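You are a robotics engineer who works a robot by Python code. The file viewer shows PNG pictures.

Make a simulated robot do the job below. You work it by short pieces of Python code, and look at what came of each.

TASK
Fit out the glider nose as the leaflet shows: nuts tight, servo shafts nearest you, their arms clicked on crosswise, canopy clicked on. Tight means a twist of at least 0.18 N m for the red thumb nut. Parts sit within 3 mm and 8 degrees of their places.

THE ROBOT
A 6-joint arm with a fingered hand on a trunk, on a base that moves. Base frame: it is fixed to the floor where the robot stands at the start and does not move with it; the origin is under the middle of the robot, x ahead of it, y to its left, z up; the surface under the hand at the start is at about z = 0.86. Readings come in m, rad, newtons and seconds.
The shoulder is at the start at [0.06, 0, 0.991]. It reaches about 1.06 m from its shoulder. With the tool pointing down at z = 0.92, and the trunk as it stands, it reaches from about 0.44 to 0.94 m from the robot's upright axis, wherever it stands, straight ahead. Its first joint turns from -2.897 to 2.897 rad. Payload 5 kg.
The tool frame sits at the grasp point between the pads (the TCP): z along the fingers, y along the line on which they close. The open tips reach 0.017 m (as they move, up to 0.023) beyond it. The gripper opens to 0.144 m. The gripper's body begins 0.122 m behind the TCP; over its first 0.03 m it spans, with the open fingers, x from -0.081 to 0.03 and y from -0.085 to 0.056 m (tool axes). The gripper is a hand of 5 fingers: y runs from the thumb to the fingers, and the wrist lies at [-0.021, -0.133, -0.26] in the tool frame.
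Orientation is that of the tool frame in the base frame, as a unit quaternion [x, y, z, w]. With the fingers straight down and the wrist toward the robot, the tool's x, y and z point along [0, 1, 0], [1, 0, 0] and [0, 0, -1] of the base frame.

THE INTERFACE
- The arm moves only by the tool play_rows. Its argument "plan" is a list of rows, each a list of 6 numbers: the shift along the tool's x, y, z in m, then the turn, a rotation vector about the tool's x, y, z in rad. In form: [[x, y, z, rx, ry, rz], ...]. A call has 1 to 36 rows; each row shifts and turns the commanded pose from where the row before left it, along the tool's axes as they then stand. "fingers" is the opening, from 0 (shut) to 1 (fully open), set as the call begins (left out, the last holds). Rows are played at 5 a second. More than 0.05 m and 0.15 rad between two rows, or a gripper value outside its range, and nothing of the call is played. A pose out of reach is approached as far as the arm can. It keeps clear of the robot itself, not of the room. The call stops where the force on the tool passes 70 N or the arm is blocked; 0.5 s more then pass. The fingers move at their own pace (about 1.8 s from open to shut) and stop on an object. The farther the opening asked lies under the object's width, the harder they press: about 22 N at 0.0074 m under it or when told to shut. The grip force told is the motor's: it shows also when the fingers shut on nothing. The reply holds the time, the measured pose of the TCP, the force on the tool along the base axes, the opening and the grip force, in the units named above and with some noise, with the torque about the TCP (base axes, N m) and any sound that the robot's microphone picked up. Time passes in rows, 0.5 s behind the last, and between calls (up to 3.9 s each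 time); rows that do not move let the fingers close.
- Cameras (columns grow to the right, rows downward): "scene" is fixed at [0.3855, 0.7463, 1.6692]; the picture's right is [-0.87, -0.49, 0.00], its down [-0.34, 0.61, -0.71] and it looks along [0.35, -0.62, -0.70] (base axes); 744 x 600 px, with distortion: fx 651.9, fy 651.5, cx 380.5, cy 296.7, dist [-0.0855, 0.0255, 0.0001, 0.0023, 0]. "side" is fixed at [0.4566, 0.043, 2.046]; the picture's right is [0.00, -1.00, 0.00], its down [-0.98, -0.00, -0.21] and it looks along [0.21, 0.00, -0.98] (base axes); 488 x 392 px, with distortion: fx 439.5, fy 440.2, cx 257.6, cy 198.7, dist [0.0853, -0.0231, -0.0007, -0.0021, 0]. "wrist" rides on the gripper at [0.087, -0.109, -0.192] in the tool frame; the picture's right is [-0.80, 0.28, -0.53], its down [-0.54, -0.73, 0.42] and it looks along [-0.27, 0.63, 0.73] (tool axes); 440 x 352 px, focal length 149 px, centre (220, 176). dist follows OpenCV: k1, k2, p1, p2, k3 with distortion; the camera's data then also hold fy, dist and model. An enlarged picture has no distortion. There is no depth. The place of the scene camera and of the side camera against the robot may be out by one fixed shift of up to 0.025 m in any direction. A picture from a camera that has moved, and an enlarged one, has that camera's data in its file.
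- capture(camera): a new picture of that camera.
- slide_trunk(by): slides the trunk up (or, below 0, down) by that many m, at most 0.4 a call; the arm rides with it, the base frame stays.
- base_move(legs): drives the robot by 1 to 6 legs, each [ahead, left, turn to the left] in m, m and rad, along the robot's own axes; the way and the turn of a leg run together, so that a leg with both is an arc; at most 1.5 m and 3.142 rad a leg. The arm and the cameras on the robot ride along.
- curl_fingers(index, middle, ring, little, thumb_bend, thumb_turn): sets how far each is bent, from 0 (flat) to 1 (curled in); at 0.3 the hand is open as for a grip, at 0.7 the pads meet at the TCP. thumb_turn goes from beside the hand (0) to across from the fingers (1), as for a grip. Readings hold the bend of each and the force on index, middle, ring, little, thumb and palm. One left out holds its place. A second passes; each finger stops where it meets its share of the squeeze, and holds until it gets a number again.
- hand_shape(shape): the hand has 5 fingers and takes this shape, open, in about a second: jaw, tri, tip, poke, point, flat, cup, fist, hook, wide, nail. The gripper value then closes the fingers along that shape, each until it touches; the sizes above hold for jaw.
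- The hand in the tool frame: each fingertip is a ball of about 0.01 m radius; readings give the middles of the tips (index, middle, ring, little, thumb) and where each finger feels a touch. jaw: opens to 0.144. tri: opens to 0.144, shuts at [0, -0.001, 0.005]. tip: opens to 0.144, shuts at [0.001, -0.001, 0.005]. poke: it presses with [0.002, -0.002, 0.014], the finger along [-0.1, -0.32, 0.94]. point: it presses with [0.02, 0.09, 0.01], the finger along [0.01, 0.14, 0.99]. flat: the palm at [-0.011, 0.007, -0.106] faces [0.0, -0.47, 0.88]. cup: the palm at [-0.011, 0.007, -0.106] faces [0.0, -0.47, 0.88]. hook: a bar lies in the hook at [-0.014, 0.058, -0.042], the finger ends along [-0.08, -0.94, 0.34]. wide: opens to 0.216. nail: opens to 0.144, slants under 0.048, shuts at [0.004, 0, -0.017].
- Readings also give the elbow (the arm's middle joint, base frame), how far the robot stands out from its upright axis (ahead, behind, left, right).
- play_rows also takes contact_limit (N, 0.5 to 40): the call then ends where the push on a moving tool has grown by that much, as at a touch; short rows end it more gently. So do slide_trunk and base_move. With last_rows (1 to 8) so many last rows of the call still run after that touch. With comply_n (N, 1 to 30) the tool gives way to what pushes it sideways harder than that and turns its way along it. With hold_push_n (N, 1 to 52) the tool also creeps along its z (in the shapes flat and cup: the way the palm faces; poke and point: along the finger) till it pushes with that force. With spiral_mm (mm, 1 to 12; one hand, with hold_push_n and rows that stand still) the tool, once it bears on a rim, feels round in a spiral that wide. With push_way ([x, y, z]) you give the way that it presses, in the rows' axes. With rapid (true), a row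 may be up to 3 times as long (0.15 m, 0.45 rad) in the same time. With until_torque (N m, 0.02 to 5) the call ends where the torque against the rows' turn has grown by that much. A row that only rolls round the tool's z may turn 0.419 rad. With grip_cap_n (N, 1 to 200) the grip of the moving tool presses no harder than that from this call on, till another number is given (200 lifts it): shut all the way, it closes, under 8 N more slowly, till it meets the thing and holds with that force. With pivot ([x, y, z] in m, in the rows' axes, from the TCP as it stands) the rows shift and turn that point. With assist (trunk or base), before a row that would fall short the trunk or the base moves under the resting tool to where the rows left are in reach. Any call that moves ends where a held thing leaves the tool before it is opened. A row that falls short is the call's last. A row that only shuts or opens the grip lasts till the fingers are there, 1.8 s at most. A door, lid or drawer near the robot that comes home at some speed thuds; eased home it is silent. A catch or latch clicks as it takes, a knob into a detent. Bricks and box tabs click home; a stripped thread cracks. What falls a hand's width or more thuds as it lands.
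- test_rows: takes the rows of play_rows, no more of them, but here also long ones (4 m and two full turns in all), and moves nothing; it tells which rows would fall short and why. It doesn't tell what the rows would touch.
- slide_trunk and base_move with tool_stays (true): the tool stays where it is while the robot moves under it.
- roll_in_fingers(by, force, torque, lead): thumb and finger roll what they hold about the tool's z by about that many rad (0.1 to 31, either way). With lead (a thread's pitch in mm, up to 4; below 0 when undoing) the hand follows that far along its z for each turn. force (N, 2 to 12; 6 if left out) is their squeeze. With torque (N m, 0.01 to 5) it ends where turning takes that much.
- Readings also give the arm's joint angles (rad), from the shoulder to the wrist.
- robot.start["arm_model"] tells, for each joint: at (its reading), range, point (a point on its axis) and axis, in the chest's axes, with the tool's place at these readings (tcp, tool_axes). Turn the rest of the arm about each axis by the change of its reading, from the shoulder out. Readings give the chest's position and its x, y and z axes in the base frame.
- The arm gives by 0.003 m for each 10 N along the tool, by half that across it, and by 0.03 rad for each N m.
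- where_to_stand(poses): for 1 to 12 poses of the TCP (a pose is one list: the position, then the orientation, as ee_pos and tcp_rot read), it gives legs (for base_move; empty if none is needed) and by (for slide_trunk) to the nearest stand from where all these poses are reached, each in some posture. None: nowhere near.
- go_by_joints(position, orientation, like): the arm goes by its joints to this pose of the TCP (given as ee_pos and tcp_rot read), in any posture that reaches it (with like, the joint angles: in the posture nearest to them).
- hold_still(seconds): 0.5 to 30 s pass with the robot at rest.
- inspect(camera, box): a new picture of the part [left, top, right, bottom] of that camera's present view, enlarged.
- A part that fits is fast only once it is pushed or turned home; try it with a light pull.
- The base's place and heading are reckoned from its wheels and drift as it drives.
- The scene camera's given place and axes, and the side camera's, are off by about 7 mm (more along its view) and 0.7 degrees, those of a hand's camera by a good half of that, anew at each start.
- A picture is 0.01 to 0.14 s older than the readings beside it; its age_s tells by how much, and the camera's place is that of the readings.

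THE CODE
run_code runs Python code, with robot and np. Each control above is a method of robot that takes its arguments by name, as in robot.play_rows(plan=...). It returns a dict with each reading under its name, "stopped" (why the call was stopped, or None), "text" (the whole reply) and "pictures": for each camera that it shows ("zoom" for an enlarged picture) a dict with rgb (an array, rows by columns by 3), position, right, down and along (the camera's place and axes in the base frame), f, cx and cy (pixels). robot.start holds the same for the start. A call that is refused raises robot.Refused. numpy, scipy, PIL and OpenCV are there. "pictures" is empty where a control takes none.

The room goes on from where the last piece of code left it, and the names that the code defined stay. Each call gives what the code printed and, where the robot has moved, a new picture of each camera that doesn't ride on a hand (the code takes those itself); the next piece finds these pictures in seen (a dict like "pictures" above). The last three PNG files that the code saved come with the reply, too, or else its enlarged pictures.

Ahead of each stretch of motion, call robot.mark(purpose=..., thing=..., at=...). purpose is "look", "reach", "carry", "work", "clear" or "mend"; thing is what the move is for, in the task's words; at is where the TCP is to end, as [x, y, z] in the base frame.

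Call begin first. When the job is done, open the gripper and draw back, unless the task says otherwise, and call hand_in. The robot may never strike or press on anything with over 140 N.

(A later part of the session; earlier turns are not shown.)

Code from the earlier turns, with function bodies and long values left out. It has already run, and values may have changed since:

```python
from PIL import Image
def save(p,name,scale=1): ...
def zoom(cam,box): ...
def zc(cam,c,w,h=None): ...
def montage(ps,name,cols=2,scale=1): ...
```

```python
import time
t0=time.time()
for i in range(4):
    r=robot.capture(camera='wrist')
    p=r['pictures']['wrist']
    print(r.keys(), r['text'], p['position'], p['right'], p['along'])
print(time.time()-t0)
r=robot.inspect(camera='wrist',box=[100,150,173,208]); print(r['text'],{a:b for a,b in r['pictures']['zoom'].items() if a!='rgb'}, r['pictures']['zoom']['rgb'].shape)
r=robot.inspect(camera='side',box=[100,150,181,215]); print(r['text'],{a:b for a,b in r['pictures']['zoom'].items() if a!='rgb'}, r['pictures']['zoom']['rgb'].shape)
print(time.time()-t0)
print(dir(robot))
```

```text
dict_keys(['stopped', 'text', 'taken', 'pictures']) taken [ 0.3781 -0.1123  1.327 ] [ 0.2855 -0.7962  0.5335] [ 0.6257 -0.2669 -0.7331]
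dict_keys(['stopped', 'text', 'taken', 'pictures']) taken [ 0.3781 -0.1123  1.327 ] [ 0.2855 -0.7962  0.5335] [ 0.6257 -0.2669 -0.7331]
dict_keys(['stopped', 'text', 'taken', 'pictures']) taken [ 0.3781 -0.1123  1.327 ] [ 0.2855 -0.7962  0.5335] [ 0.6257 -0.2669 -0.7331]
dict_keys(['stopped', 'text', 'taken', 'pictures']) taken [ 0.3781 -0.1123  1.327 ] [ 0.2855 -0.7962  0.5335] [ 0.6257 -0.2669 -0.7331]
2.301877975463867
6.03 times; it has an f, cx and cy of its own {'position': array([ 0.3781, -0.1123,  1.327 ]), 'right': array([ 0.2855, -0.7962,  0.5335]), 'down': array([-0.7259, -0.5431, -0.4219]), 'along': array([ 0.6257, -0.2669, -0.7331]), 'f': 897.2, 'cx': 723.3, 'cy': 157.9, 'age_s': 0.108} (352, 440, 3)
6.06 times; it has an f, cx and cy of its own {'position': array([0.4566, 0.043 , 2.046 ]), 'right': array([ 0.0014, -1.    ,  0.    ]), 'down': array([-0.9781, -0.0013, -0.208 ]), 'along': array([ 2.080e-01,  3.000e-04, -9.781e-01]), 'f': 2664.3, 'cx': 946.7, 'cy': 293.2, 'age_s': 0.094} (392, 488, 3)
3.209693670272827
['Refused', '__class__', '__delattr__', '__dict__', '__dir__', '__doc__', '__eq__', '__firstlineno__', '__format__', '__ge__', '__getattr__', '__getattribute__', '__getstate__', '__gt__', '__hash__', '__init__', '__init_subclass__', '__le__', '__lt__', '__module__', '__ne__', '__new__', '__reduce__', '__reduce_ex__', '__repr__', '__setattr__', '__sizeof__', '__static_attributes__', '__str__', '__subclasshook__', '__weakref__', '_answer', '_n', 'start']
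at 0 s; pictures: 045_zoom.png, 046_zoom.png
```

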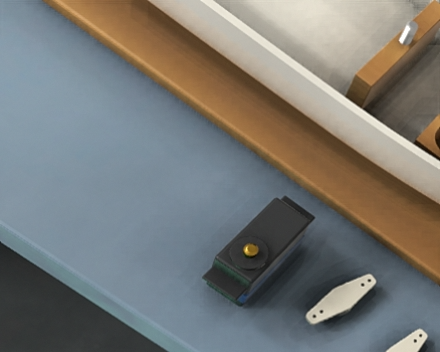

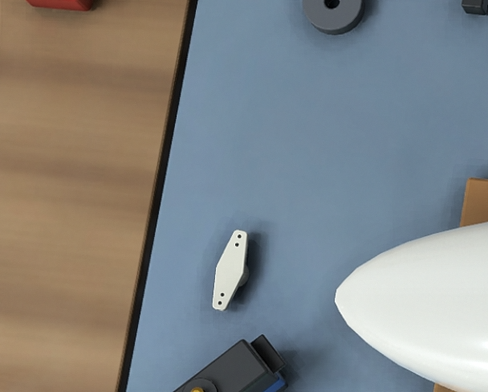

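```python
lib='''
import numpy as np, cv2, pickle
from PIL import Image, ImageDraw
from scipy.spatial.transform import Rotation as Rot
from scipy.optimize import least_squares
np.set_printoptions(precision=4,suppress=True,linewidth=160)
CAM={'scene':(651.9,380.5,296.7,744,600),'side':(439.5,257.6,198.7,488,392),'wrist':(148.9,220,176,440,352)}
class V: pass
def mosaic(robot,cam,box=None,S=6):
    f,cx,cy,W,H=CAM[cam]
    if box is None: box=[0,0,W,H]
    box=[max(0,box[0]),max(0,box[1]),min(W,box[2]),min(H,box[3])]
    tw,th=int(W/S),int(H/S)
    F,CX,CY=f*S,cx*S,cy*S
    out=np.zeros((H*S,W*S,3),np.uint8)
    def seq(a,b,t,L):
        if b-a<=t: return [int(min(max(0,(a+b-t)//2),L-t))]
        n=int(np.ceil((b-a-t)/(t*0.9)))+1
        return [int(round(x)) for x in np.linspace(a,b-t,n)]
    for y in seq(box[1],box[3],th,H):
        for x in seq(box[0],box[2],tw,W):
            p=robot.inspect(camera=cam,box=[x,y,x+tw,y+th])['pictures']['zoom']
            s=F/p['f']
            A=np.array([[s,0,CX-0.5-s*(p['cx']-0.5)],[0,s,CY-0.5-s*(p['cy']-0.5)]])
            w=cv2.warpAffine(p['rgb'],A,(W*S,H*S),flags=cv2.INTER_CUBIC)
            m=np.zeros(p['rgb'].shape[:2],np.uint8); m[2:-2,2:-2]=1
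            m=cv2.warpAffine(m,A,(W*S,H*S),flags=cv2.INTER_NEAREST)>0
            out[m]=w[m]
    v=V(); v.cam=cam; v.rgb=out; v.F=F; v.CX=CX-0.5; v.CY=CY-0.5
    v.pos0=np.array(p['position']); R=np.array([p['right'],p['down'],p['along']]).T
    U,_,Vt=np.linalg.svd(R); v.R0=U@Vt
    v.pos=v.pos0.copy(); v.R=v.R0.copy()
    return v
def proj(v,P):
    q=(np.asarray(P,float)-v.pos)@v.R
    return np.stack([v.F*q[...,0]/q[...,2]+v.CX,v.F*q[...,1]/q[...,2]+v.CY],-1)
def ray(v,uv):
    uv=np.asarray(uv,float)
    d=np.stack([(uv[...,0]-v.CX)/v.F,(uv[...,1]-v.CY)/v.F,np.ones(uv.shape[:-1])],-1)@v.R.T
    return d/np.linalg.norm(d,axis=-1,keepdims=True)
def onz(v,uv,z):
    d=ray(v,uv); return v.pos+d*((z-v.pos[2])/d[...,2])[...,None]
def tri(obs):
    A=np.zeros((3,3));b=np.zeros(3)
    for v,uv in obs:
        d=ray(v,uv);M=np.eye(3)-np.outer(d,d);A+=M;b+=M@v.pos
    P=np.linalg.solve(A,b)
    return P,[np.round(proj(v,P)-uv,1) for v,uv in obs]
def crop(v,c,w=300,h=None,k=2,pts=None,lines=None,grid=50,gain=1):
    h=h or w
    x0,y0=int(round(c[0]-w/2)),int(round(c[1]-h/2))
    im=Image.fromarray(v.rgb).crop((x0,y0,x0+w,y0+h)).resize((int(w*k),int(h*k)),Image.BICUBIC)
    if gain!=1: im=Image.fromarray((255*(np.array(im)/255.)**(1/gain)).astype(np.uint8))
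    d=ImageDraw.Draw(im)
    T=lambda p:((p[0]-x0+0.5)*k-0.5,(p[1]-y0+0.5)*k-0.5)
    if grid:
        for x in range((x0//grid+1)*grid,x0+w,grid):
            X=T((x,0))[0]; d.line([(X,0),(X,8)],fill=(255,255,0)); d.text((X+2,8),str(x),fill=(255,255,0))
            for y in range((y0//grid+1)*grid,y0+h,grid):
                Y=T((0,y))[1]; d.point([(X,Y),(X+1,Y),(X-1,Y),(X,Y+1),(X,Y-1)],fill=(255,255,0))
        for y in range((y0//grid+1)*grid,y0+h,grid):
            Y=T((0,y))[1]; d.line([(0,Y),(8,Y)],fill=(255,255,0)); d.text((10,Y-5),str(y),fill=(255,255,0))
    if lines is not None:
        for L in lines: d.line([T(p) for p in L],fill=(0,255,0),width=1)
    if pts is not None:
        for p in np.reshape(pts,(-1,2)):
            X,Y=T(p); d.line([(X-5,Y),(X+5,Y)],fill=(255,0,255)); d.line([(X,Y-5),(X,Y+5)],fill=(255,0,255))
    return np.array(im)
'''
open('lib.py','w').write(lib); exec(lib)
t0=time.time()
SC0=mosaic(robot,'scene',[60,120,640,540]); SD0=mosaic(robot,'side',[100,10,460,330]); W0=mosaic(robot,'wrist',[0,20,290,290])
print(time.time()-t0)
Image.fromarray(W0.rgb[120:1740,0:1740]).save('a.png')
Image.fromarray(SD0.rgb[300:1800,650:2750]).save('b.png')
```

```text
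93.38551950454712
at 0 s; pictures: a.png
```

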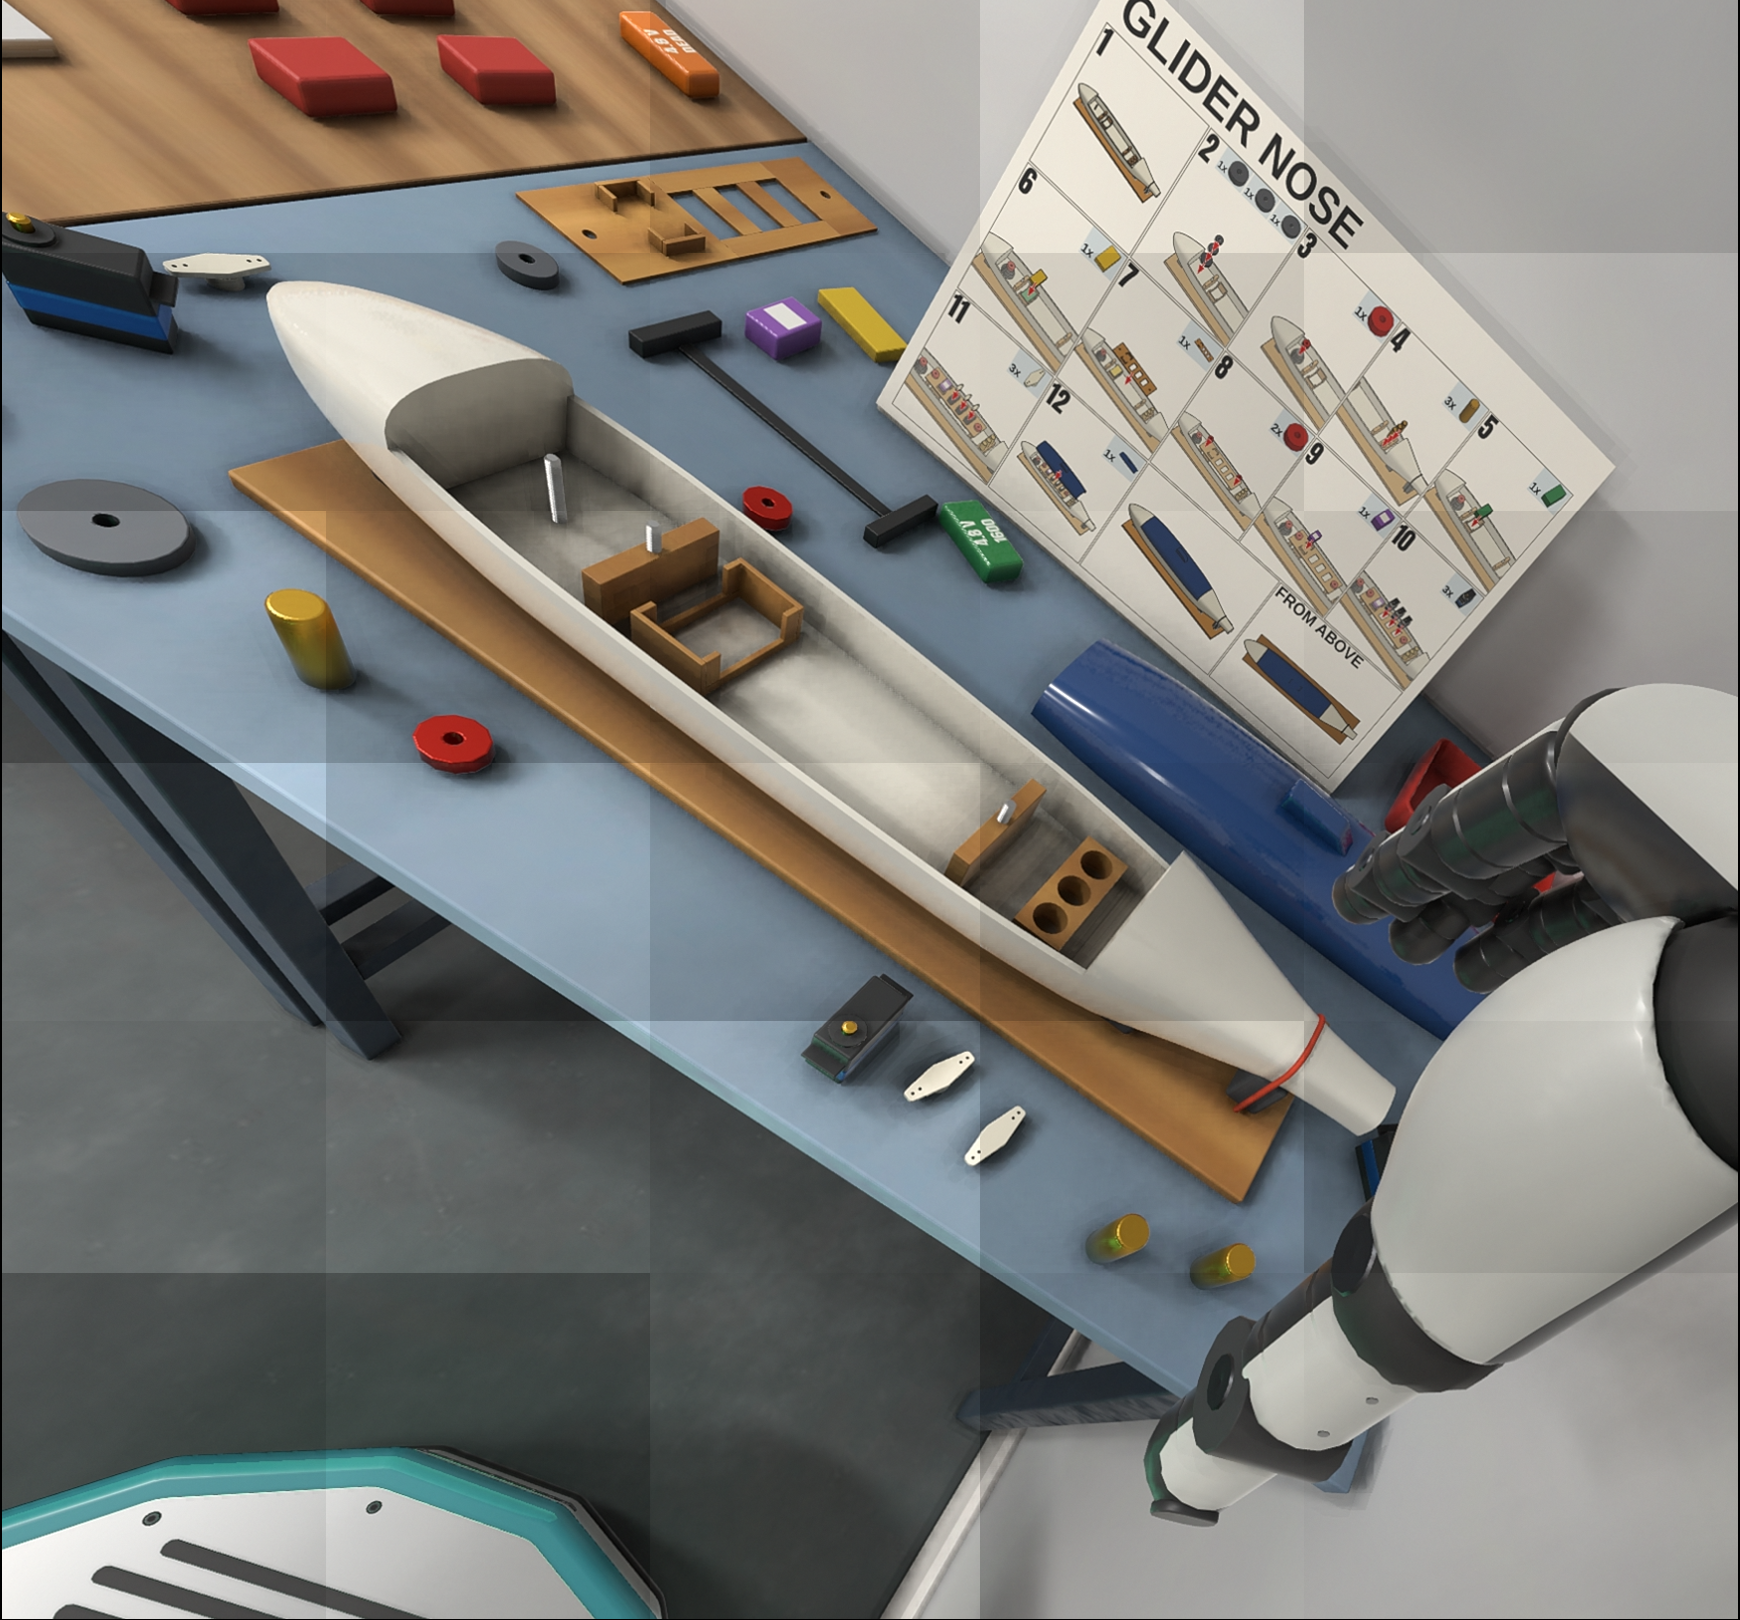

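```python
def show(name,arrs,cols=3):
    montage(arrs,name,cols=cols)
wp={'discL':((105,640),0.868),'discS':((527,379),0.868),'nutA':((453,858),0.87),'nutB':((767,622),0.87),'trayH1':((589,354),0.863),'trayH2':((826,315),0.863),
'servoM':((849,1147),0.905),'stud0':((552,578),0.93),'stud1':((653,650),0.93),'stud2':((1008,925),0.93),'slugA':((296,724),0.905),'slugB':((1132,1349),0.905),'slugC':((1239,1378),0.905)}
for k,(uv,z) in wp.items():
    P=onz(W0,uv,z); print(k,P,proj(SC0,P).round(),proj(SD0,P).round())
Image.fromarray(SD0.rgb[300:1800,650:2750]).resize((1400,1000),Image.LANCZOS).save('a.png')
Image.fromarray(SC0.rgb[700:3240,400:3840]).resize((1720,1270),Image.LANCZOS).save('b.png')
```

```text
discL [0.5873 0.2761 0.868 ] [2513. 2672.] [1024. 1453.]
discS [0.8554 0.328  0.868 ] [1471. 2376.] [938. 881.]
nutA [0.5792 0.1347 0.87  ] [2790. 2267.] [1340. 1471.]
nutB [0.8048 0.1481 0.87  ] [2020. 1983.] [1319.  984.]
trayH1 [0.9109 0.3365 0.863 ] [1281. 2325.] [928. 773.]
trayH2 [1.1101 0.3141 0.863 ] [ 772. 1987.] [994. 389.]
servoM [ 0.5381 -0.0737  0.905 ] [3239. 1734.] [1817. 1559.]
stud0 [0.6939 0.1785 0.93  ] [2320. 2060.] [1233. 1191.]
stud1 [0.6917 0.1301 0.93  ] [2418. 1940.] [1345. 1196.]
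stud2 [ 0.6708 -0.0706  0.93  ] [2809. 1520.] [1809. 1245.]
slugA [0.5799 0.1886 0.905 ] [2710. 2329.] [1209. 1461.]
slugB [ 0.5185 -0.2316  0.905 ] [3477. 1441.] [2187. 1606.]
slugC [ 0.5309 -0.2891  0.905 ] [3493. 1326.] [2320. 1577.]
at 0 s; pictures: a.png, b.png
```

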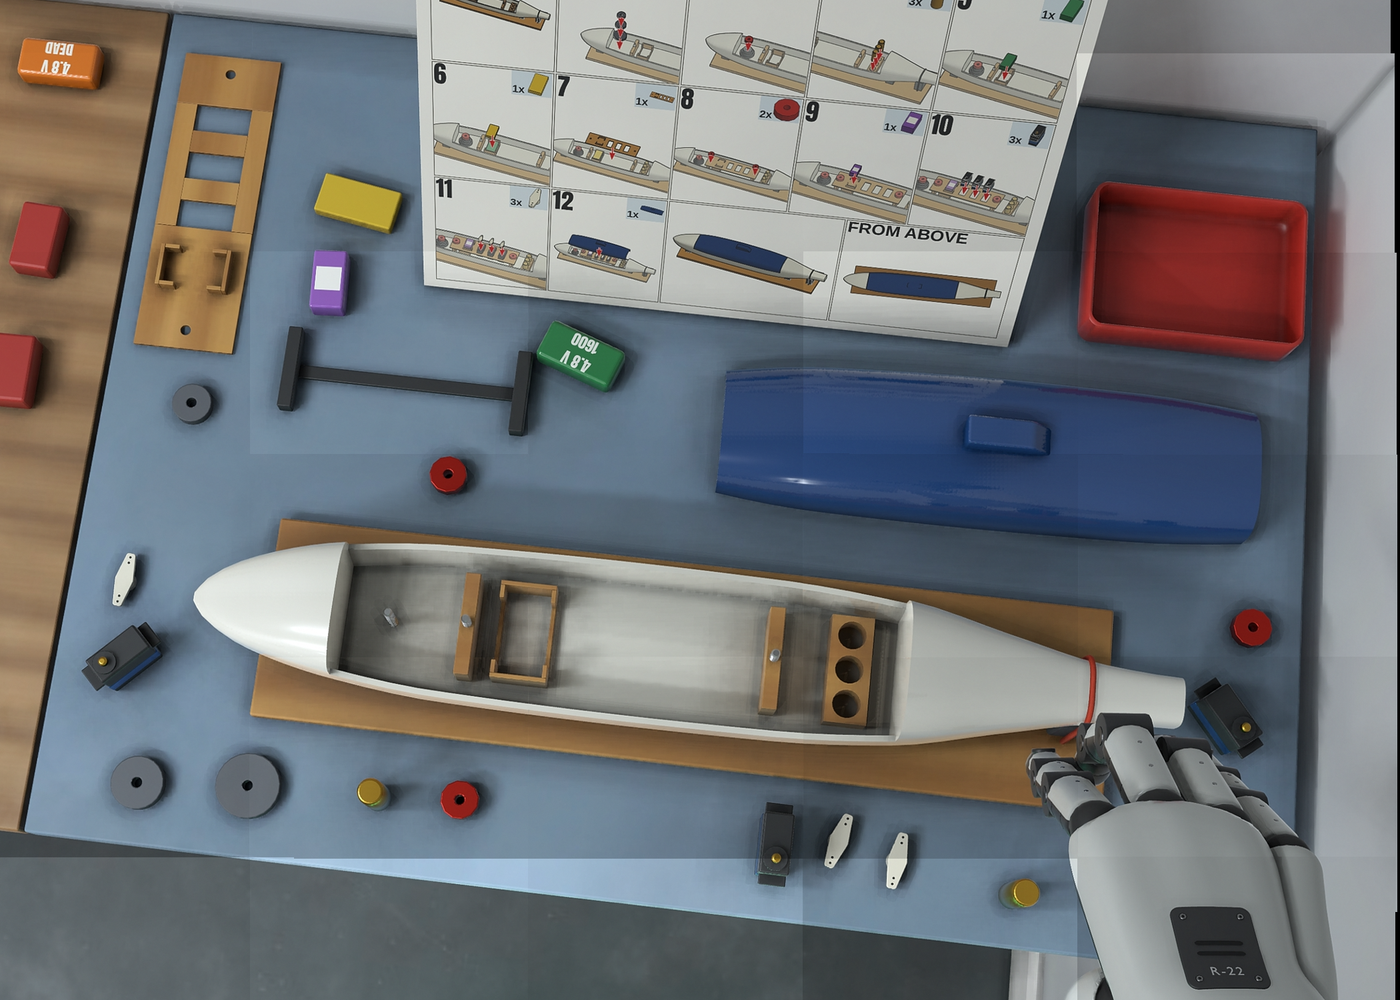

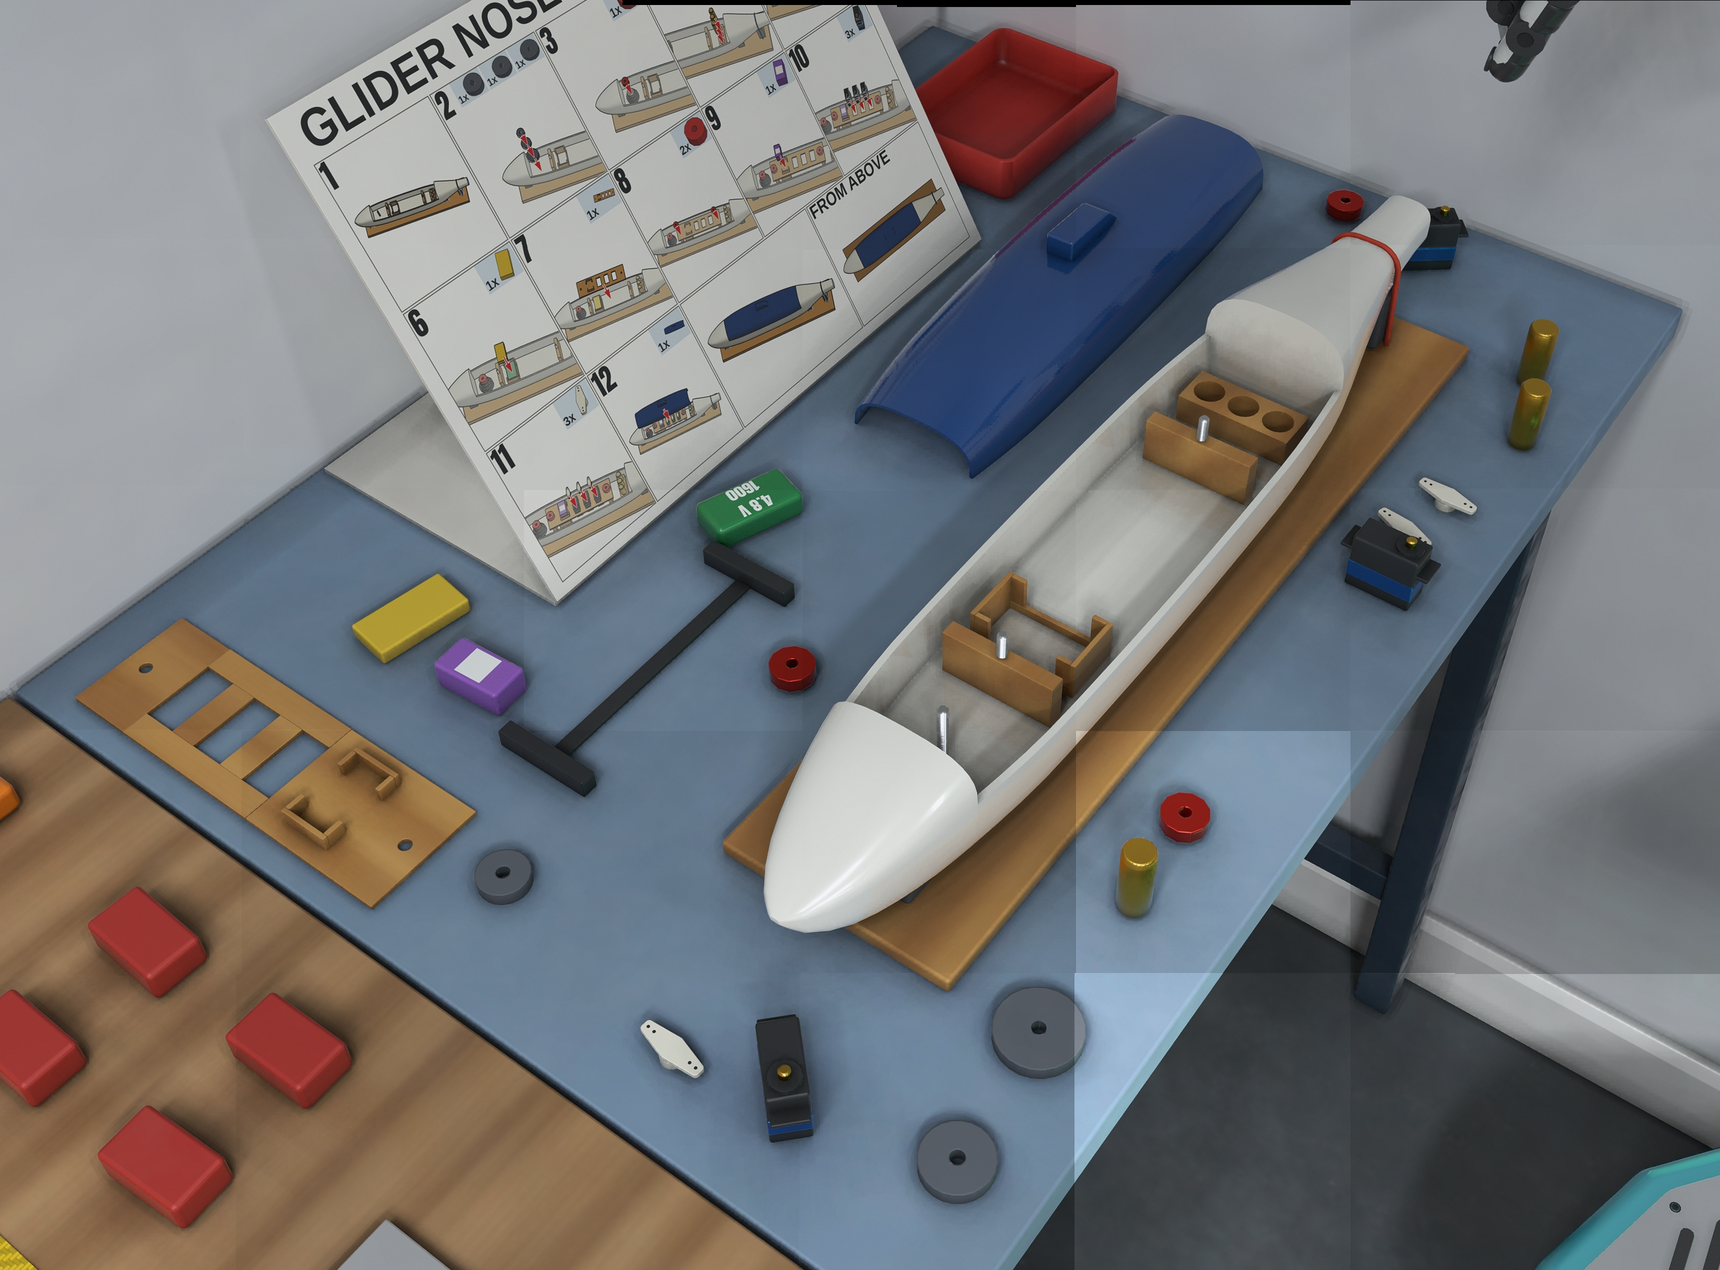

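```python
lib2='''
from scipy.ndimage import map_coordinates, gaussian_filter1d
def samp(v,uv):
    uv=np.asarray(uv); sh=uv.shape[:-1]
    m=uv.reshape(1,-1,2).astype(np.float32)
    o=[cv2.remap(v.rgb,m[:,i:i+30000,0],m[:,i:i+30000,1],cv2.INTER_LINEAR) for i in range(0,m.shape[1],30000)]
    return np.concatenate(o,1).reshape(*sh,3).astype(float)
def rect(v,c,half,res=0.0002,ang=0):
    # plan view at height c[2]; up = +x (turned by ang), left = +y
    hx,hy=(half,half) if np.isscalar(half) else half
    a=np.arange(hx,-hx,-res); b=np.arange(hy,-hy,-res)
    A,B=np.meshgrid(a,b,indexing='ij'); ca,sa=np.cos(ang),np.sin(ang)
    P=np.stack([c[0]+A*ca-B*sa,c[1]+A*sa+B*ca,np.full_like(A,c[2])],-1)
    uv=proj(v,P).astype(np.float32)
    return cv2.remap(v.rgb,uv[...,0],uv[...,1],cv2.INTER_CUBIC)
def fitcirc(v,c,r,srch=0.001,angs=None,it=3,fixr=False):
    c=np.array(c,float)
    th=np.linspace(0,2*np.pi,72,endpoint=False) if angs is None else np.asarray(angs)
    for k in range(it):
        s=np.linspace(-srch,srch,41)
        D=np.stack([np.cos(th),np.sin(th),0*th],-1)
        P=c+D[:,None,:]*(r+s)[None,:,None]
        I=gaussian_filter1d(samp(v,proj(v,P)),1.5,axis=1)
        g=np.linalg.norm(np.gradient(I,axis=1),axis=2)
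        j=g[:,2:-2].argmax(1)+2; Q=P[np.arange(len(th)),j]; w=np.sqrt(np.minimum(g[np.arange(len(th)),j],np.median(g.max(1)))+1e-6); w/=w.max()
        f=lambda x:w*(np.hypot(Q[:,0]-x[0],Q[:,1]-x[1])-(r if fixr else x[2]))*1000
        o=least_squares(f,[c[0],c[1],r],loss='cauchy',f_scale=0.15,x_scale=0.001)
        c[:2]=o.x[:2]; r=r if fixr else o.x[2]
    return c,r,np.median(np.abs(o.fun))
def circ(c,r,n=48):
    th=np.linspace(0,2*np.pi,n+1); return np.asarray(c)+r*np.stack([np.cos(th),np.sin(th),0*th],-1)
def blob(v,uv,r=5,dark=True):
    uv=np.array(uv,float)
    for k in range(3):
        x,y=np.round(uv).astype(int); g=v.rgb[y-r:y+r+1,x-r:x+r+1].astype(float).mean(2)
        Y,X=np.mgrid[-r:r+1,-r:r+1]; m=X*X+Y*Y<=r*r
        if not dark: g=-g
        w=np.clip((g[m].min()+np.percentile(g[m],80))/2-g,0,None)*m
        uv=np.array([x+(w*X).sum()/w.sum(),y+(w*Y).sum()/w.sum()])
    return uv
'''
open('lib2.py','w').write(lib2); exec(lib2)
sc=lambda x,y:np.array([400+2*x+0.5,700+2*y+0.5]); sd=lambda x,y:np.array([650+1.5*x+.25,300+1.5*y+.25])
VW={'SC0':SC0,'SD0':SD0,'W0':W0}
raw={'discL':[(1038.5,1027),(247,785),(105,640)],'discM':[(957,1157),(136,782),None],'discS':[(502,873),(191,402),(527,379)],
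'nutA':[(1185,812),(459,799),(453,858)],'nutB':[(791.5,663),(448,474),(767,622)],'nutC':[(1345,200),(1252.5,627),None],
'trayH1':[(404.5,845),(185,329.5),(589,354)],'trayH2':[(146,668),(231,74),(826,315)],
'servoM':[(1411,541),(776,858),(849,1147)],'servoL':[(784,1070),(102.5,660.5),(17,338)],'servoR':[(1445,209),(1246,727),None],
'slugA':[(1140,851),(370,791),(296,724)],'slugB':[(1535,387),(1025,893),(1132,1349)],'slugC':[(1543,328),None,(1239,1378)],
'rack1':[(1209,391),(852,634),(1096,983)],'rack2':[(1243,406),(849,670),(1073,1010)],'rack3':[(1277,421),(845,705),(1049,1037)],
'arm3a':[(1426,483),(903,838),(1019,1232)],'arm3d':[(1471,508),(892,882),(972,1278)]}
OBS={}
for k,(a,b,c) in raw.items():
    OBS[k]={}
    if a: OBS[k]['SC0']=sc(*a)
    if b: OBS[k]['SD0']=sd(*b)
    if c: OBS[k]['W0']=np.array(c,float)
def ba0(OBS,extra=None,verbose=True):
    names=list(OBS); P0=np.array([tri([(VW[v],uv) for v,uv in OBS[k].items()])[0] for k in names])
    def setc(x):
        for i,v in enumerate([SC0,SD0,W0]):
            v.pos=v.pos0+x[6*i:6*i+3]; v.R=Rot.from_rotvec(x[6*i+3:6*i+6]).as_matrix()@v.R0
    def f(x):
        setc(x); P=x[21:].reshape(-1,3); r=[]
        for i,k in enumerate(names):
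            for v,uv in OBS[k].items(): r+=list((proj(VW[v],P[i])-uv)/1.0)
        s=x[18:21]
        r+=list((x[0:3]-s)/0.005)+list((x[6:9]-s)/0.005)+list(s/0.014)+list(x[12:15]/0.003)+list(x[3:6]/0.008)+list(x[9:12]/0.008)+list(x[15:18]/0.005)
        D=dict(zip(names,P))
        for grp in [['discL','discM','discS'],['nutA','nutB','nutC'],['trayH1','trayH2'],['slugA','slugB','slugC'],['servoM','servoL','servoR']]:
            z=np.array([D[g][2] for g in grp]); r+=list((z-z.mean())/0.0004)
        return np.array(r)
    o=least_squares(f,np.r_[np.zeros(21),P0.ravel()],loss='soft_l1',x_scale=0.001); setc(o.x)
    PT=dict(zip(names,o.x[21:].reshape(-1,3)))
    if verbose:
        print(o.x[:21].reshape(-1,3))
        for k in names:
            if not k.startswith('L_'): print(k,PT[k],[np.round(proj(VW[v],PT[k])-uv,1) for v,uv in OBS[k].items()])
    return PT
PT=ba0(OBS)
```

```text
[[ 0.01   -0.0068  0.0009]
 [ 0.0016  0.0042 -0.0014]
 [ 0.0086 -0.0005  0.0174]
 [ 0.0028 -0.0054  0.005 ]
 [-0.0003  0.0001 -0.0003]
 [-0.0003 -0.0008 -0.0003]
 [ 0.0088 -0.0033  0.0067]]
discL [0.5934 0.2871 0.8546] [array([-0. ,  0.2]), array([0.1, 0. ]), array([0.2, 0.1])]
discM [0.5951 0.3637 0.8545] [array([0. , 0.1]), array([ 0.1, -0.1])]
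discS [0.8696 0.3412 0.8542] [array([ 0. , -0.3]), array([ 0. , -0.1]), array([-0.6, -0.1])]
nutA [0.5841 0.1407 0.8589] [array([-0.1, -0.3]), array([0.2, 0.3]), array([-0.2, -0.2])]
nutB [0.8153 0.154  0.8591] [array([0.3, 0.3]), array([-0.3, -0.3]), array([ 0.6, -0. ])]
nutC [ 0.7075 -0.4103  0.8591] [array([0. , 0.3]), array([ 0.2, -0.2])]
trayH1 [0.9268 0.3497 0.8495] [array([0. , 0.1]), array([ 0.4, -0.1]), array([-0.1, -0.3])]
trayH2 [1.1313 0.3264 0.8495] [array([-0.,  0.]), array([ 0.2, -0.2]), array([-0.4,  0.1])]
servoM [ 0.5436 -0.0723  0.8909] [array([ 0.4, -0.1]), array([-0. , -0.2]), array([-0. , -0.5])]
servoL [0.673  0.3819 0.8912] [array([0. , 0.2]), array([-0.3,  0.6]), array([ 0.6, -0.1])]
servoR [ 0.6323 -0.3888  0.891 ] [array([-0.3, -0.2]), array([0. , 0.4])]
slugA [0.5858 0.1975 0.8921] [array([-0.3, -0.3]), array([-0.1,  0.3]), array([-0.3,  0.4])]
slugB [ 0.5225 -0.2354  0.8923] [array([0.4, 0.4]), array([-0.1, -2.1]), array([0.2, 0.4])]
slugC [ 0.5355 -0.2944  0.8921] [array([ 0.2, -0.1]), array([-0.1, -0.3])]
rack1 [ 0.692  -0.1247  0.9006] [array([-0.7, -0.4]), array([-0.3,  1.5]), array([0.2, 0.5])]
rack2 [ 0.6683 -0.1222  0.9004] [array([0.4, 0.3]), array([-0.2, -0.5]), array([ 0.4, -0.2])]
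rack3 [ 0.6451 -0.1191  0.9008] [array([1. , 0.5]), array([ 0.3, -1.7]), array([-0.1, -0.8])]
arm3a [ 0.56   -0.1628  0.8543] [array([-0.7, -0.6]), array([0. , 0.1]), array([-1.3,  2.3])]
arm3d [ 0.5288 -0.1542  0.8549] [array([-0.6, -0.1]), array([-0.2,  3.1]), array([0.4, 0. ])]
at 0 s; pictures: none, as the robot has not moved
```

```python
rad={'discL':0.003,'discM':0.003,'discS':0.003,'nutA':0.003,'nutB':0.003,'nutC':0.003,'trayH1':0.0037,'trayH2':0.0037,'rack1':0.0087,'rack2':0.0087,'rack3':0.0087}
for k,r0 in rad.items():
    out=[]
    for vn in OBS[k]:
        v=VW[vn]; c,r,e=fitcirc(v,PT[k],r0,0.0012)
        out.append((vn,((c-PT[k])*1000)[:2].round(2),round(r*1000,2),round(e,2)))
        if e<0.15: OBS[k][vn]=proj(v,c)
    print(k,out)
# arm holes
armh={'arm1':[(sc(646.5,1026.5),sd(129.5,558)),(sc(652,1031.5),sd(128.5,563.5)),(sc(689,1062),sd(119,597)),(sc(695.5,1067.5),sd(117.5,602))]}
show('a.png',[crop(v,proj(v,P),200 if v is SC0 else 130,k=2 if v is SC0 else 3.07,grid=20) for P in [(0.73,0.37,0.857),(0.56,-0.115,0.857),(0.545,-0.158,0.857)] for v in (SC0,SD0,W0)])
```

```text
discL [('SC0', array([0.07, 0.05]), np.float64(3.63), np.float64(0.0)), ('SD0', array([0.1 , 0.06]), np.float64(3.59), np.float64(0.06)), ('W0', array([ 0.1, -0. ]), np.float64(3.51), np.float64(0.06))]
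discM [('SC0', array([ 0.1, -0.1]), np.float64(3.64), np.float64(0.0)), ('SD0', array([ 0.1, -0.1]), np.float64(3.65), np.float64(0.06))]
discS [('SC0', array([ 0.32, -0.66]), np.float64(3.62), np.float64(0.05)), ('SD0', array([-0.1 ,  0.01]), np.float64(3.63), np.float64(0.05)), ('W0', array([0.63, 0.43]), np.float64(3.47), np.float64(0.16))]
nutA [('SC0', array([ 0.07, -0.01]), np.float64(3.36), np.float64(0.06)), ('SD0', array([0.06, 0.03]), np.float64(3.43), np.float64(0.06)), ('W0', array([-0.13, -0.14]), np.float64(3.37), np.float64(0.05))]
nutB [('SC0', array([ 0.1 , -0.14]), np.float64(3.34), np.float64(0.05)), ('SD0', array([0.26, 0.22]), np.float64(3.37), np.float64(0.06)), ('W0', array([-0.11, -0.01]), np.float64(3.13), np.float64(0.15))]
nutC [('SC0', array([ 0.08, -0.67]), np.float64(3.33), np.float64(0.07)), ('SD0', array([0.07, 0.08]), np.float64(3.37), np.float64(0.06))]
trayH1 [('SC0', array([ 0.12, -0.3 ]), np.float64(3.78), np.float64(0.01)), ('SD0', array([-0.16,  0.05]), np.float64(3.79), np.float64(0.05)), ('W0', array([-0.01, -0.16]), np.float64(3.64), np.float64(0.12))]
trayH2 [('SC0', array([ 0.46, -0.04]), np.float64(3.78), np.float64(0.05)), ('SD0', array([-0.22,  0.67]), np.float64(3.77), np.float64(0.06)), ('W0', array([0.45, 0.76]), np.float64(3.66), np.float64(0.25))]
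rack1 [('SC0', array([-0.26,  0.03]), np.float64(9.46), np.float64(0.06)), ('SD0', array([ 0.04, -0.1 ]), np.float64(9.48), np.float64(0.05)), ('W0', array([-0.62, -0.31]), np.float64(9.29), np.float64(0.07))]
rack2 [('SC0', array([ 0.18, -0.09]), np.float64(9.47), np.float64(0.05)), ('SD0', array([ 0.47, -0.02]), np.float64(9.44), np.float64(0.06)), ('W0', array([-0.05, -0.36]), np.float64(9.37), np.float64(0.07))]
rack3 [('SC0', array([-0.02, -0.07]), np.float64(9.47), np.float64(0.05)), ('SD0', array([ 0.34, -0.49]), np.float64(9.46), np.float64(0.05)), ('W0', array([-0.41, -0.86]), np.float64(9.36), np.float64(0.07))]
at 0 s; pictures: a.png
```

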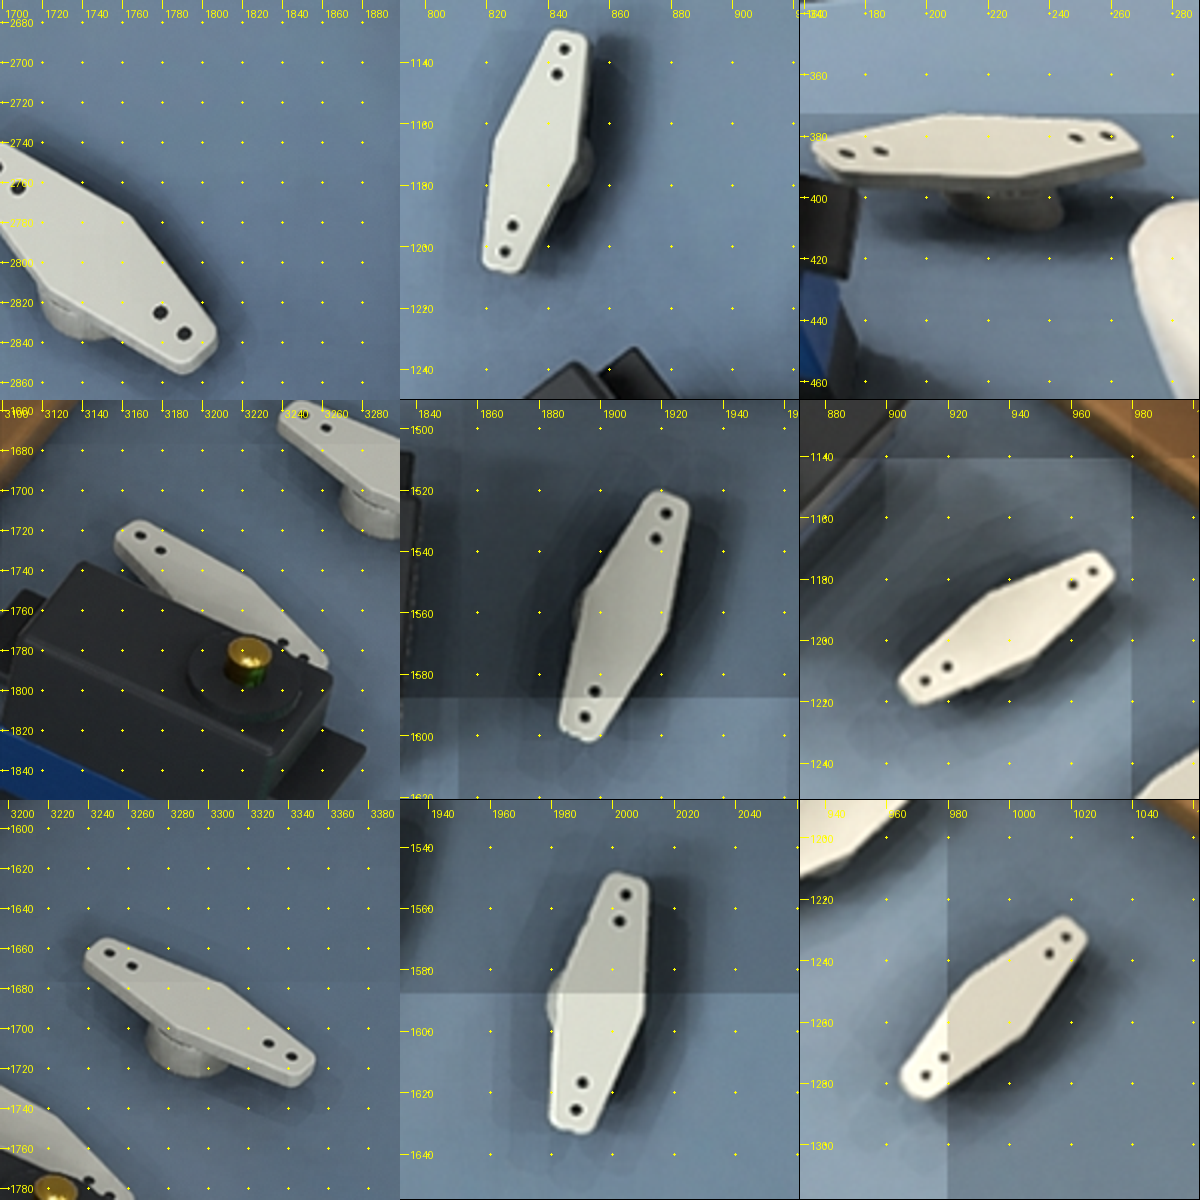

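```python
ah={'arm1a':[(1697,2752),(845,1135.5),(259,379.5)],'arm1b':[(1708,2762),(843,1144),(249,380.5)],'arm1c':[(1779,2825),(828.5,1193),(185,385)],'arm1d':[(1791,2835.5),(826,1201.5),(174,385.5)],
'arm2a':[(3169,1722),(1921.5,1527.5),(967,1177.5)],'arm2b':[(3179,1730),(1918,1536),(960.5,1182)],'arm2c':[None,(1898,1585.5),(919.5,1208.5)],'arm2d':[None,(1895,1594),(912.5,1213)],
'arm3a':[(3250.5,1662),(2004,1555.5),(1018,1232.5)],'arm3b':[(3262,1668.5),(2002,1564),(1013,1238)],'arm3c':[(3330,1707),(1990,1617),(978.5,1271.5)],'arm3d':[(3341.5,1713.5),(1988,1625.5),(972.5,1277.5)]}
for k,l in ah.items():
    OBS[k]={vn:blob(VW[vn],uv,4 if vn=='SC0' else 3) for vn,uv in zip(['SC0','SD0','W0'],l) if uv}
for k in ['discS','nutB','trayH2']: OBS[k].pop('W0',None)
OBS['slugB'].pop('SD0')
PT=ba0(OBS,verbose=False)
# leaflet plane: corners
c1=tri([(SC0,sc(562,581)),(SD0,sd(436,279)),(W0,(894,524))]); c2=tri([(SC0,sc(965,237)),(SD0,sd(997,335)),(W0,(1329,896))]); c3=tri([(SC0,sc(314,164)),(W0,(1107,143))])
print(c1,c2,c3)
o,ex,ey=c1[0],c2[0]-c1[0],c3[0]-c1[0]
def lrect(v):
    a,b=np.meshgrid(np.linspace(0,1,1000),np.linspace(1,0,600)); P=o+a[...,None]*ex+b[...,None]*ey
    uv=proj(v,P).astype(np.float32); return cv2.cvtColor(cv2.remap(v.rgb,uv[...,0],uv[...,1],cv2.INTER_CUBIC),cv2.COLOR_RGB2GRAY)
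LR={k:cv2.GaussianBlur(lrect(v),(0,0),1.2) for k,v in VW.items()}
pts=cv2.goodFeaturesToTrack(LR['SD0'][:, :],30,0.1,90)
n=0
for p in pts[:,0]:
    x,y=p.astype(int)
    if min(x,y)<32 or x>965 or y>565: continue
    T=LR['SD0'][y-20:y+21,x-20:x+21]; ob={}
    for vn in VW:
        m=cv2.matchTemplate(LR[vn][y-30:y+31,x-30:x+31],T,cv2.TM_CCOEFF_NORMED); j,i=np.unravel_index(m.argmax(),m.shape)
        if m.max()<0.9 or min(i,j)==0 or max(i,j)==20: continue
        dx=(m[j,i-1]-m[j,i+1])/(2*(m[j,i-1]-2*m[j,i]+m[j,i+1])); dy=(m[j-1,i]-m[j+1,i])/(2*(m[j-1,i]-2*m[j,i]+m[j+1,i]))
        ob[vn]=proj(VW[vn],o+ex*(x+i-10+dx)/999+ey*(1-(y+j-10+dy)/599))
    if len(ob)==3: OBS['L_%d'%n]=ob; n+=1
print(n)
PT=ba0(OBS)
print(np.array([[np.abs(proj(VW[v],PT[k])-uv).max() for v,uv in OBS[k].items()] for k in OBS if k.startswith('L_')]).max(0))
```

```text
(array([0.9625, 0.1652, 0.8588]), [array([ 0.6, -0.2]), array([ 1.4, -1.5]), array([-1.6, -0.3])]) (array([ 0.9213, -0.2405,  0.858 ]), [array([ 0.6, -2.4]), array([-1.6, -1.3]), array([-0.5,  1.2])]) (array([1.0947, 0.1511, 1.09  ]), [array([0.2, 0.7]), array([ 0.2, -0.2])])
20
[[ 0.0113 -0.01    0.0023]
 [ 0.0032  0.0073 -0.0013]
 [ 0.0091 -0.0052  0.015 ]
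 [ 0.0065 -0.0041  0.0049]
 [-0.0004  0.0003 -0.0003]
 [ 0.0004  0.0002  0.    ]
 [ 0.0097 -0.007   0.007 ]]
discL [0.592  0.2862 0.8563] [array([-0.1, -0.1]), array([ 0.2, -0. ]), array([-0.2,  0.1])]
discM [0.5937 0.3625 0.8563] [array([-0.,  0.]), array([0. , 0.1])]
discS [0.8672 0.34   0.8563] [array([0.1, 0. ]), array([-0.1, -0.2])]
nutA [0.5827 0.1401 0.8607] [array([ 0.1, -0. ]), array([ 0., -0.]), array([-0. , -0.2])]
nutB [0.8132 0.1537 0.8607] [array([-0.1, -0.2]), array([-0.1,  0.2])]
nutC [ 0.7053 -0.4082  0.8608] [array([0.1, 0.4]), array([ 0.2, -0.3])]
trayH1 [0.9243 0.3486 0.8509] [array([0. , 0.1]), array([ 0.1, -0.1]), array([-0. , -0.1])]
trayH2 [1.1281 0.3261 0.8509] [array([0., 0.]), array([-0. , -0.1])]
servoM [ 0.5423 -0.0721  0.8926] [array([ 0.4, -0. ]), array([-0.2, -0.5]), array([ 0. , -0.1])]
servoL [0.6714 0.3808 0.8928] [array([0.1, 0.2]), array([-0.4,  0.6]), array([ 0.8, -0.2])]
servoR [ 0.6306 -0.3869  0.8926] [array([ 0.1, -0.2]), array([-0.2,  0. ])]
slugA [0.5844 0.1967 0.8938] [array([-0.2, -0.4]), array([-0.3,  0.1]), array([-0.3,  0.4])]
slugB [ 0.5214 -0.2344  0.8941] [array([-0.3,  0.3]), array([0.2, 0.4])]
slugC [ 0.5343 -0.2931  0.8939] [array([ 0. , -0.2]), array([-0.2, -0. ])]
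rack1 [ 0.6901 -0.1245  0.9015] [array([0.1, 0.1]), array([-0.1, -0. ]), array([ 0.2, -0.1])]
rack2 [ 0.6669 -0.1219  0.9015] [array([0., 0.]), array([0.1, 0. ]), array([ 0. , -0.1])]
rack3 [ 0.6437 -0.1194  0.9015] [array([0. , 0.1]), array([0.1, 0.1]), array([ 0.1, -0.1])]
arm3a [ 0.5591 -0.1616  0.8578] [array([-0.1, -0. ]), array([0. , 0.1]), array([-0.1,  0. ])]
arm3d [ 0.5277 -0.1533  0.8579] [array([0., 0.]), array([-0. ,  0.1]), array([ 0.1, -0.1])]
arm1a [0.7522 0.3765 0.8573] [array([-0., -0.]), array([ 0.1, -0. ]), array([-0.1,  0.1])]
arm1b [0.7483 0.3774 0.8573] [array([ 0., -0.]), array([ 0. , -0.1]), array([-0.,  0.])]
arm1c [0.7245 0.3827 0.8573] [array([0., 0.]), array([0., 0.]), array([ 0., -0.])]
arm1d [0.7205 0.3836 0.8573] [array([0., 0.]), array([ 0.1, -0.2]), array([-0.1, -0. ])]
arm2a [ 0.5715 -0.1244  0.8579] [array([-0.,  0.]), array([0. , 0.1]), array([ 0. , -0.1])]
arm2b [ 0.5678 -0.1228  0.8579] [array([-0., -0.]), array([-0.,  0.]), array([0., 0.])]
arm2c [ 0.5454 -0.1133  0.8576] [array([ 0.1, -0. ]), array([-0.1, -0. ])]
arm2d [ 0.5416 -0.1117  0.8578] [array([ 0., -0.]), array([-0., -0.])]
arm3b [ 0.5552 -0.1605  0.8578] [array([-0.1, -0. ]), array([-0. ,  0.1]), array([0., 0.])]
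arm3c [ 0.5317 -0.1544  0.8579] [array([0., 0.]), array([0.1, 0. ]), array([-0. , -0.1])]
[0.0874 0.1405 0.1497]
at 0 s; pictures: none, as the robot has not moved
```

```python
show('a.png',[crop(SC0,(2400,2040),560,480,k=1.6,gain=1.2),crop(SD0,(1340,1230),448,384,k=2,gain=1.2),crop(W0,(600,660),448,384,k=2,gain=1.3),crop(SC0,(2860,1500),560,480,k=1.6,gain=1.2)],cols=2)
```

```text
at 0 s; pictures: a.png
```

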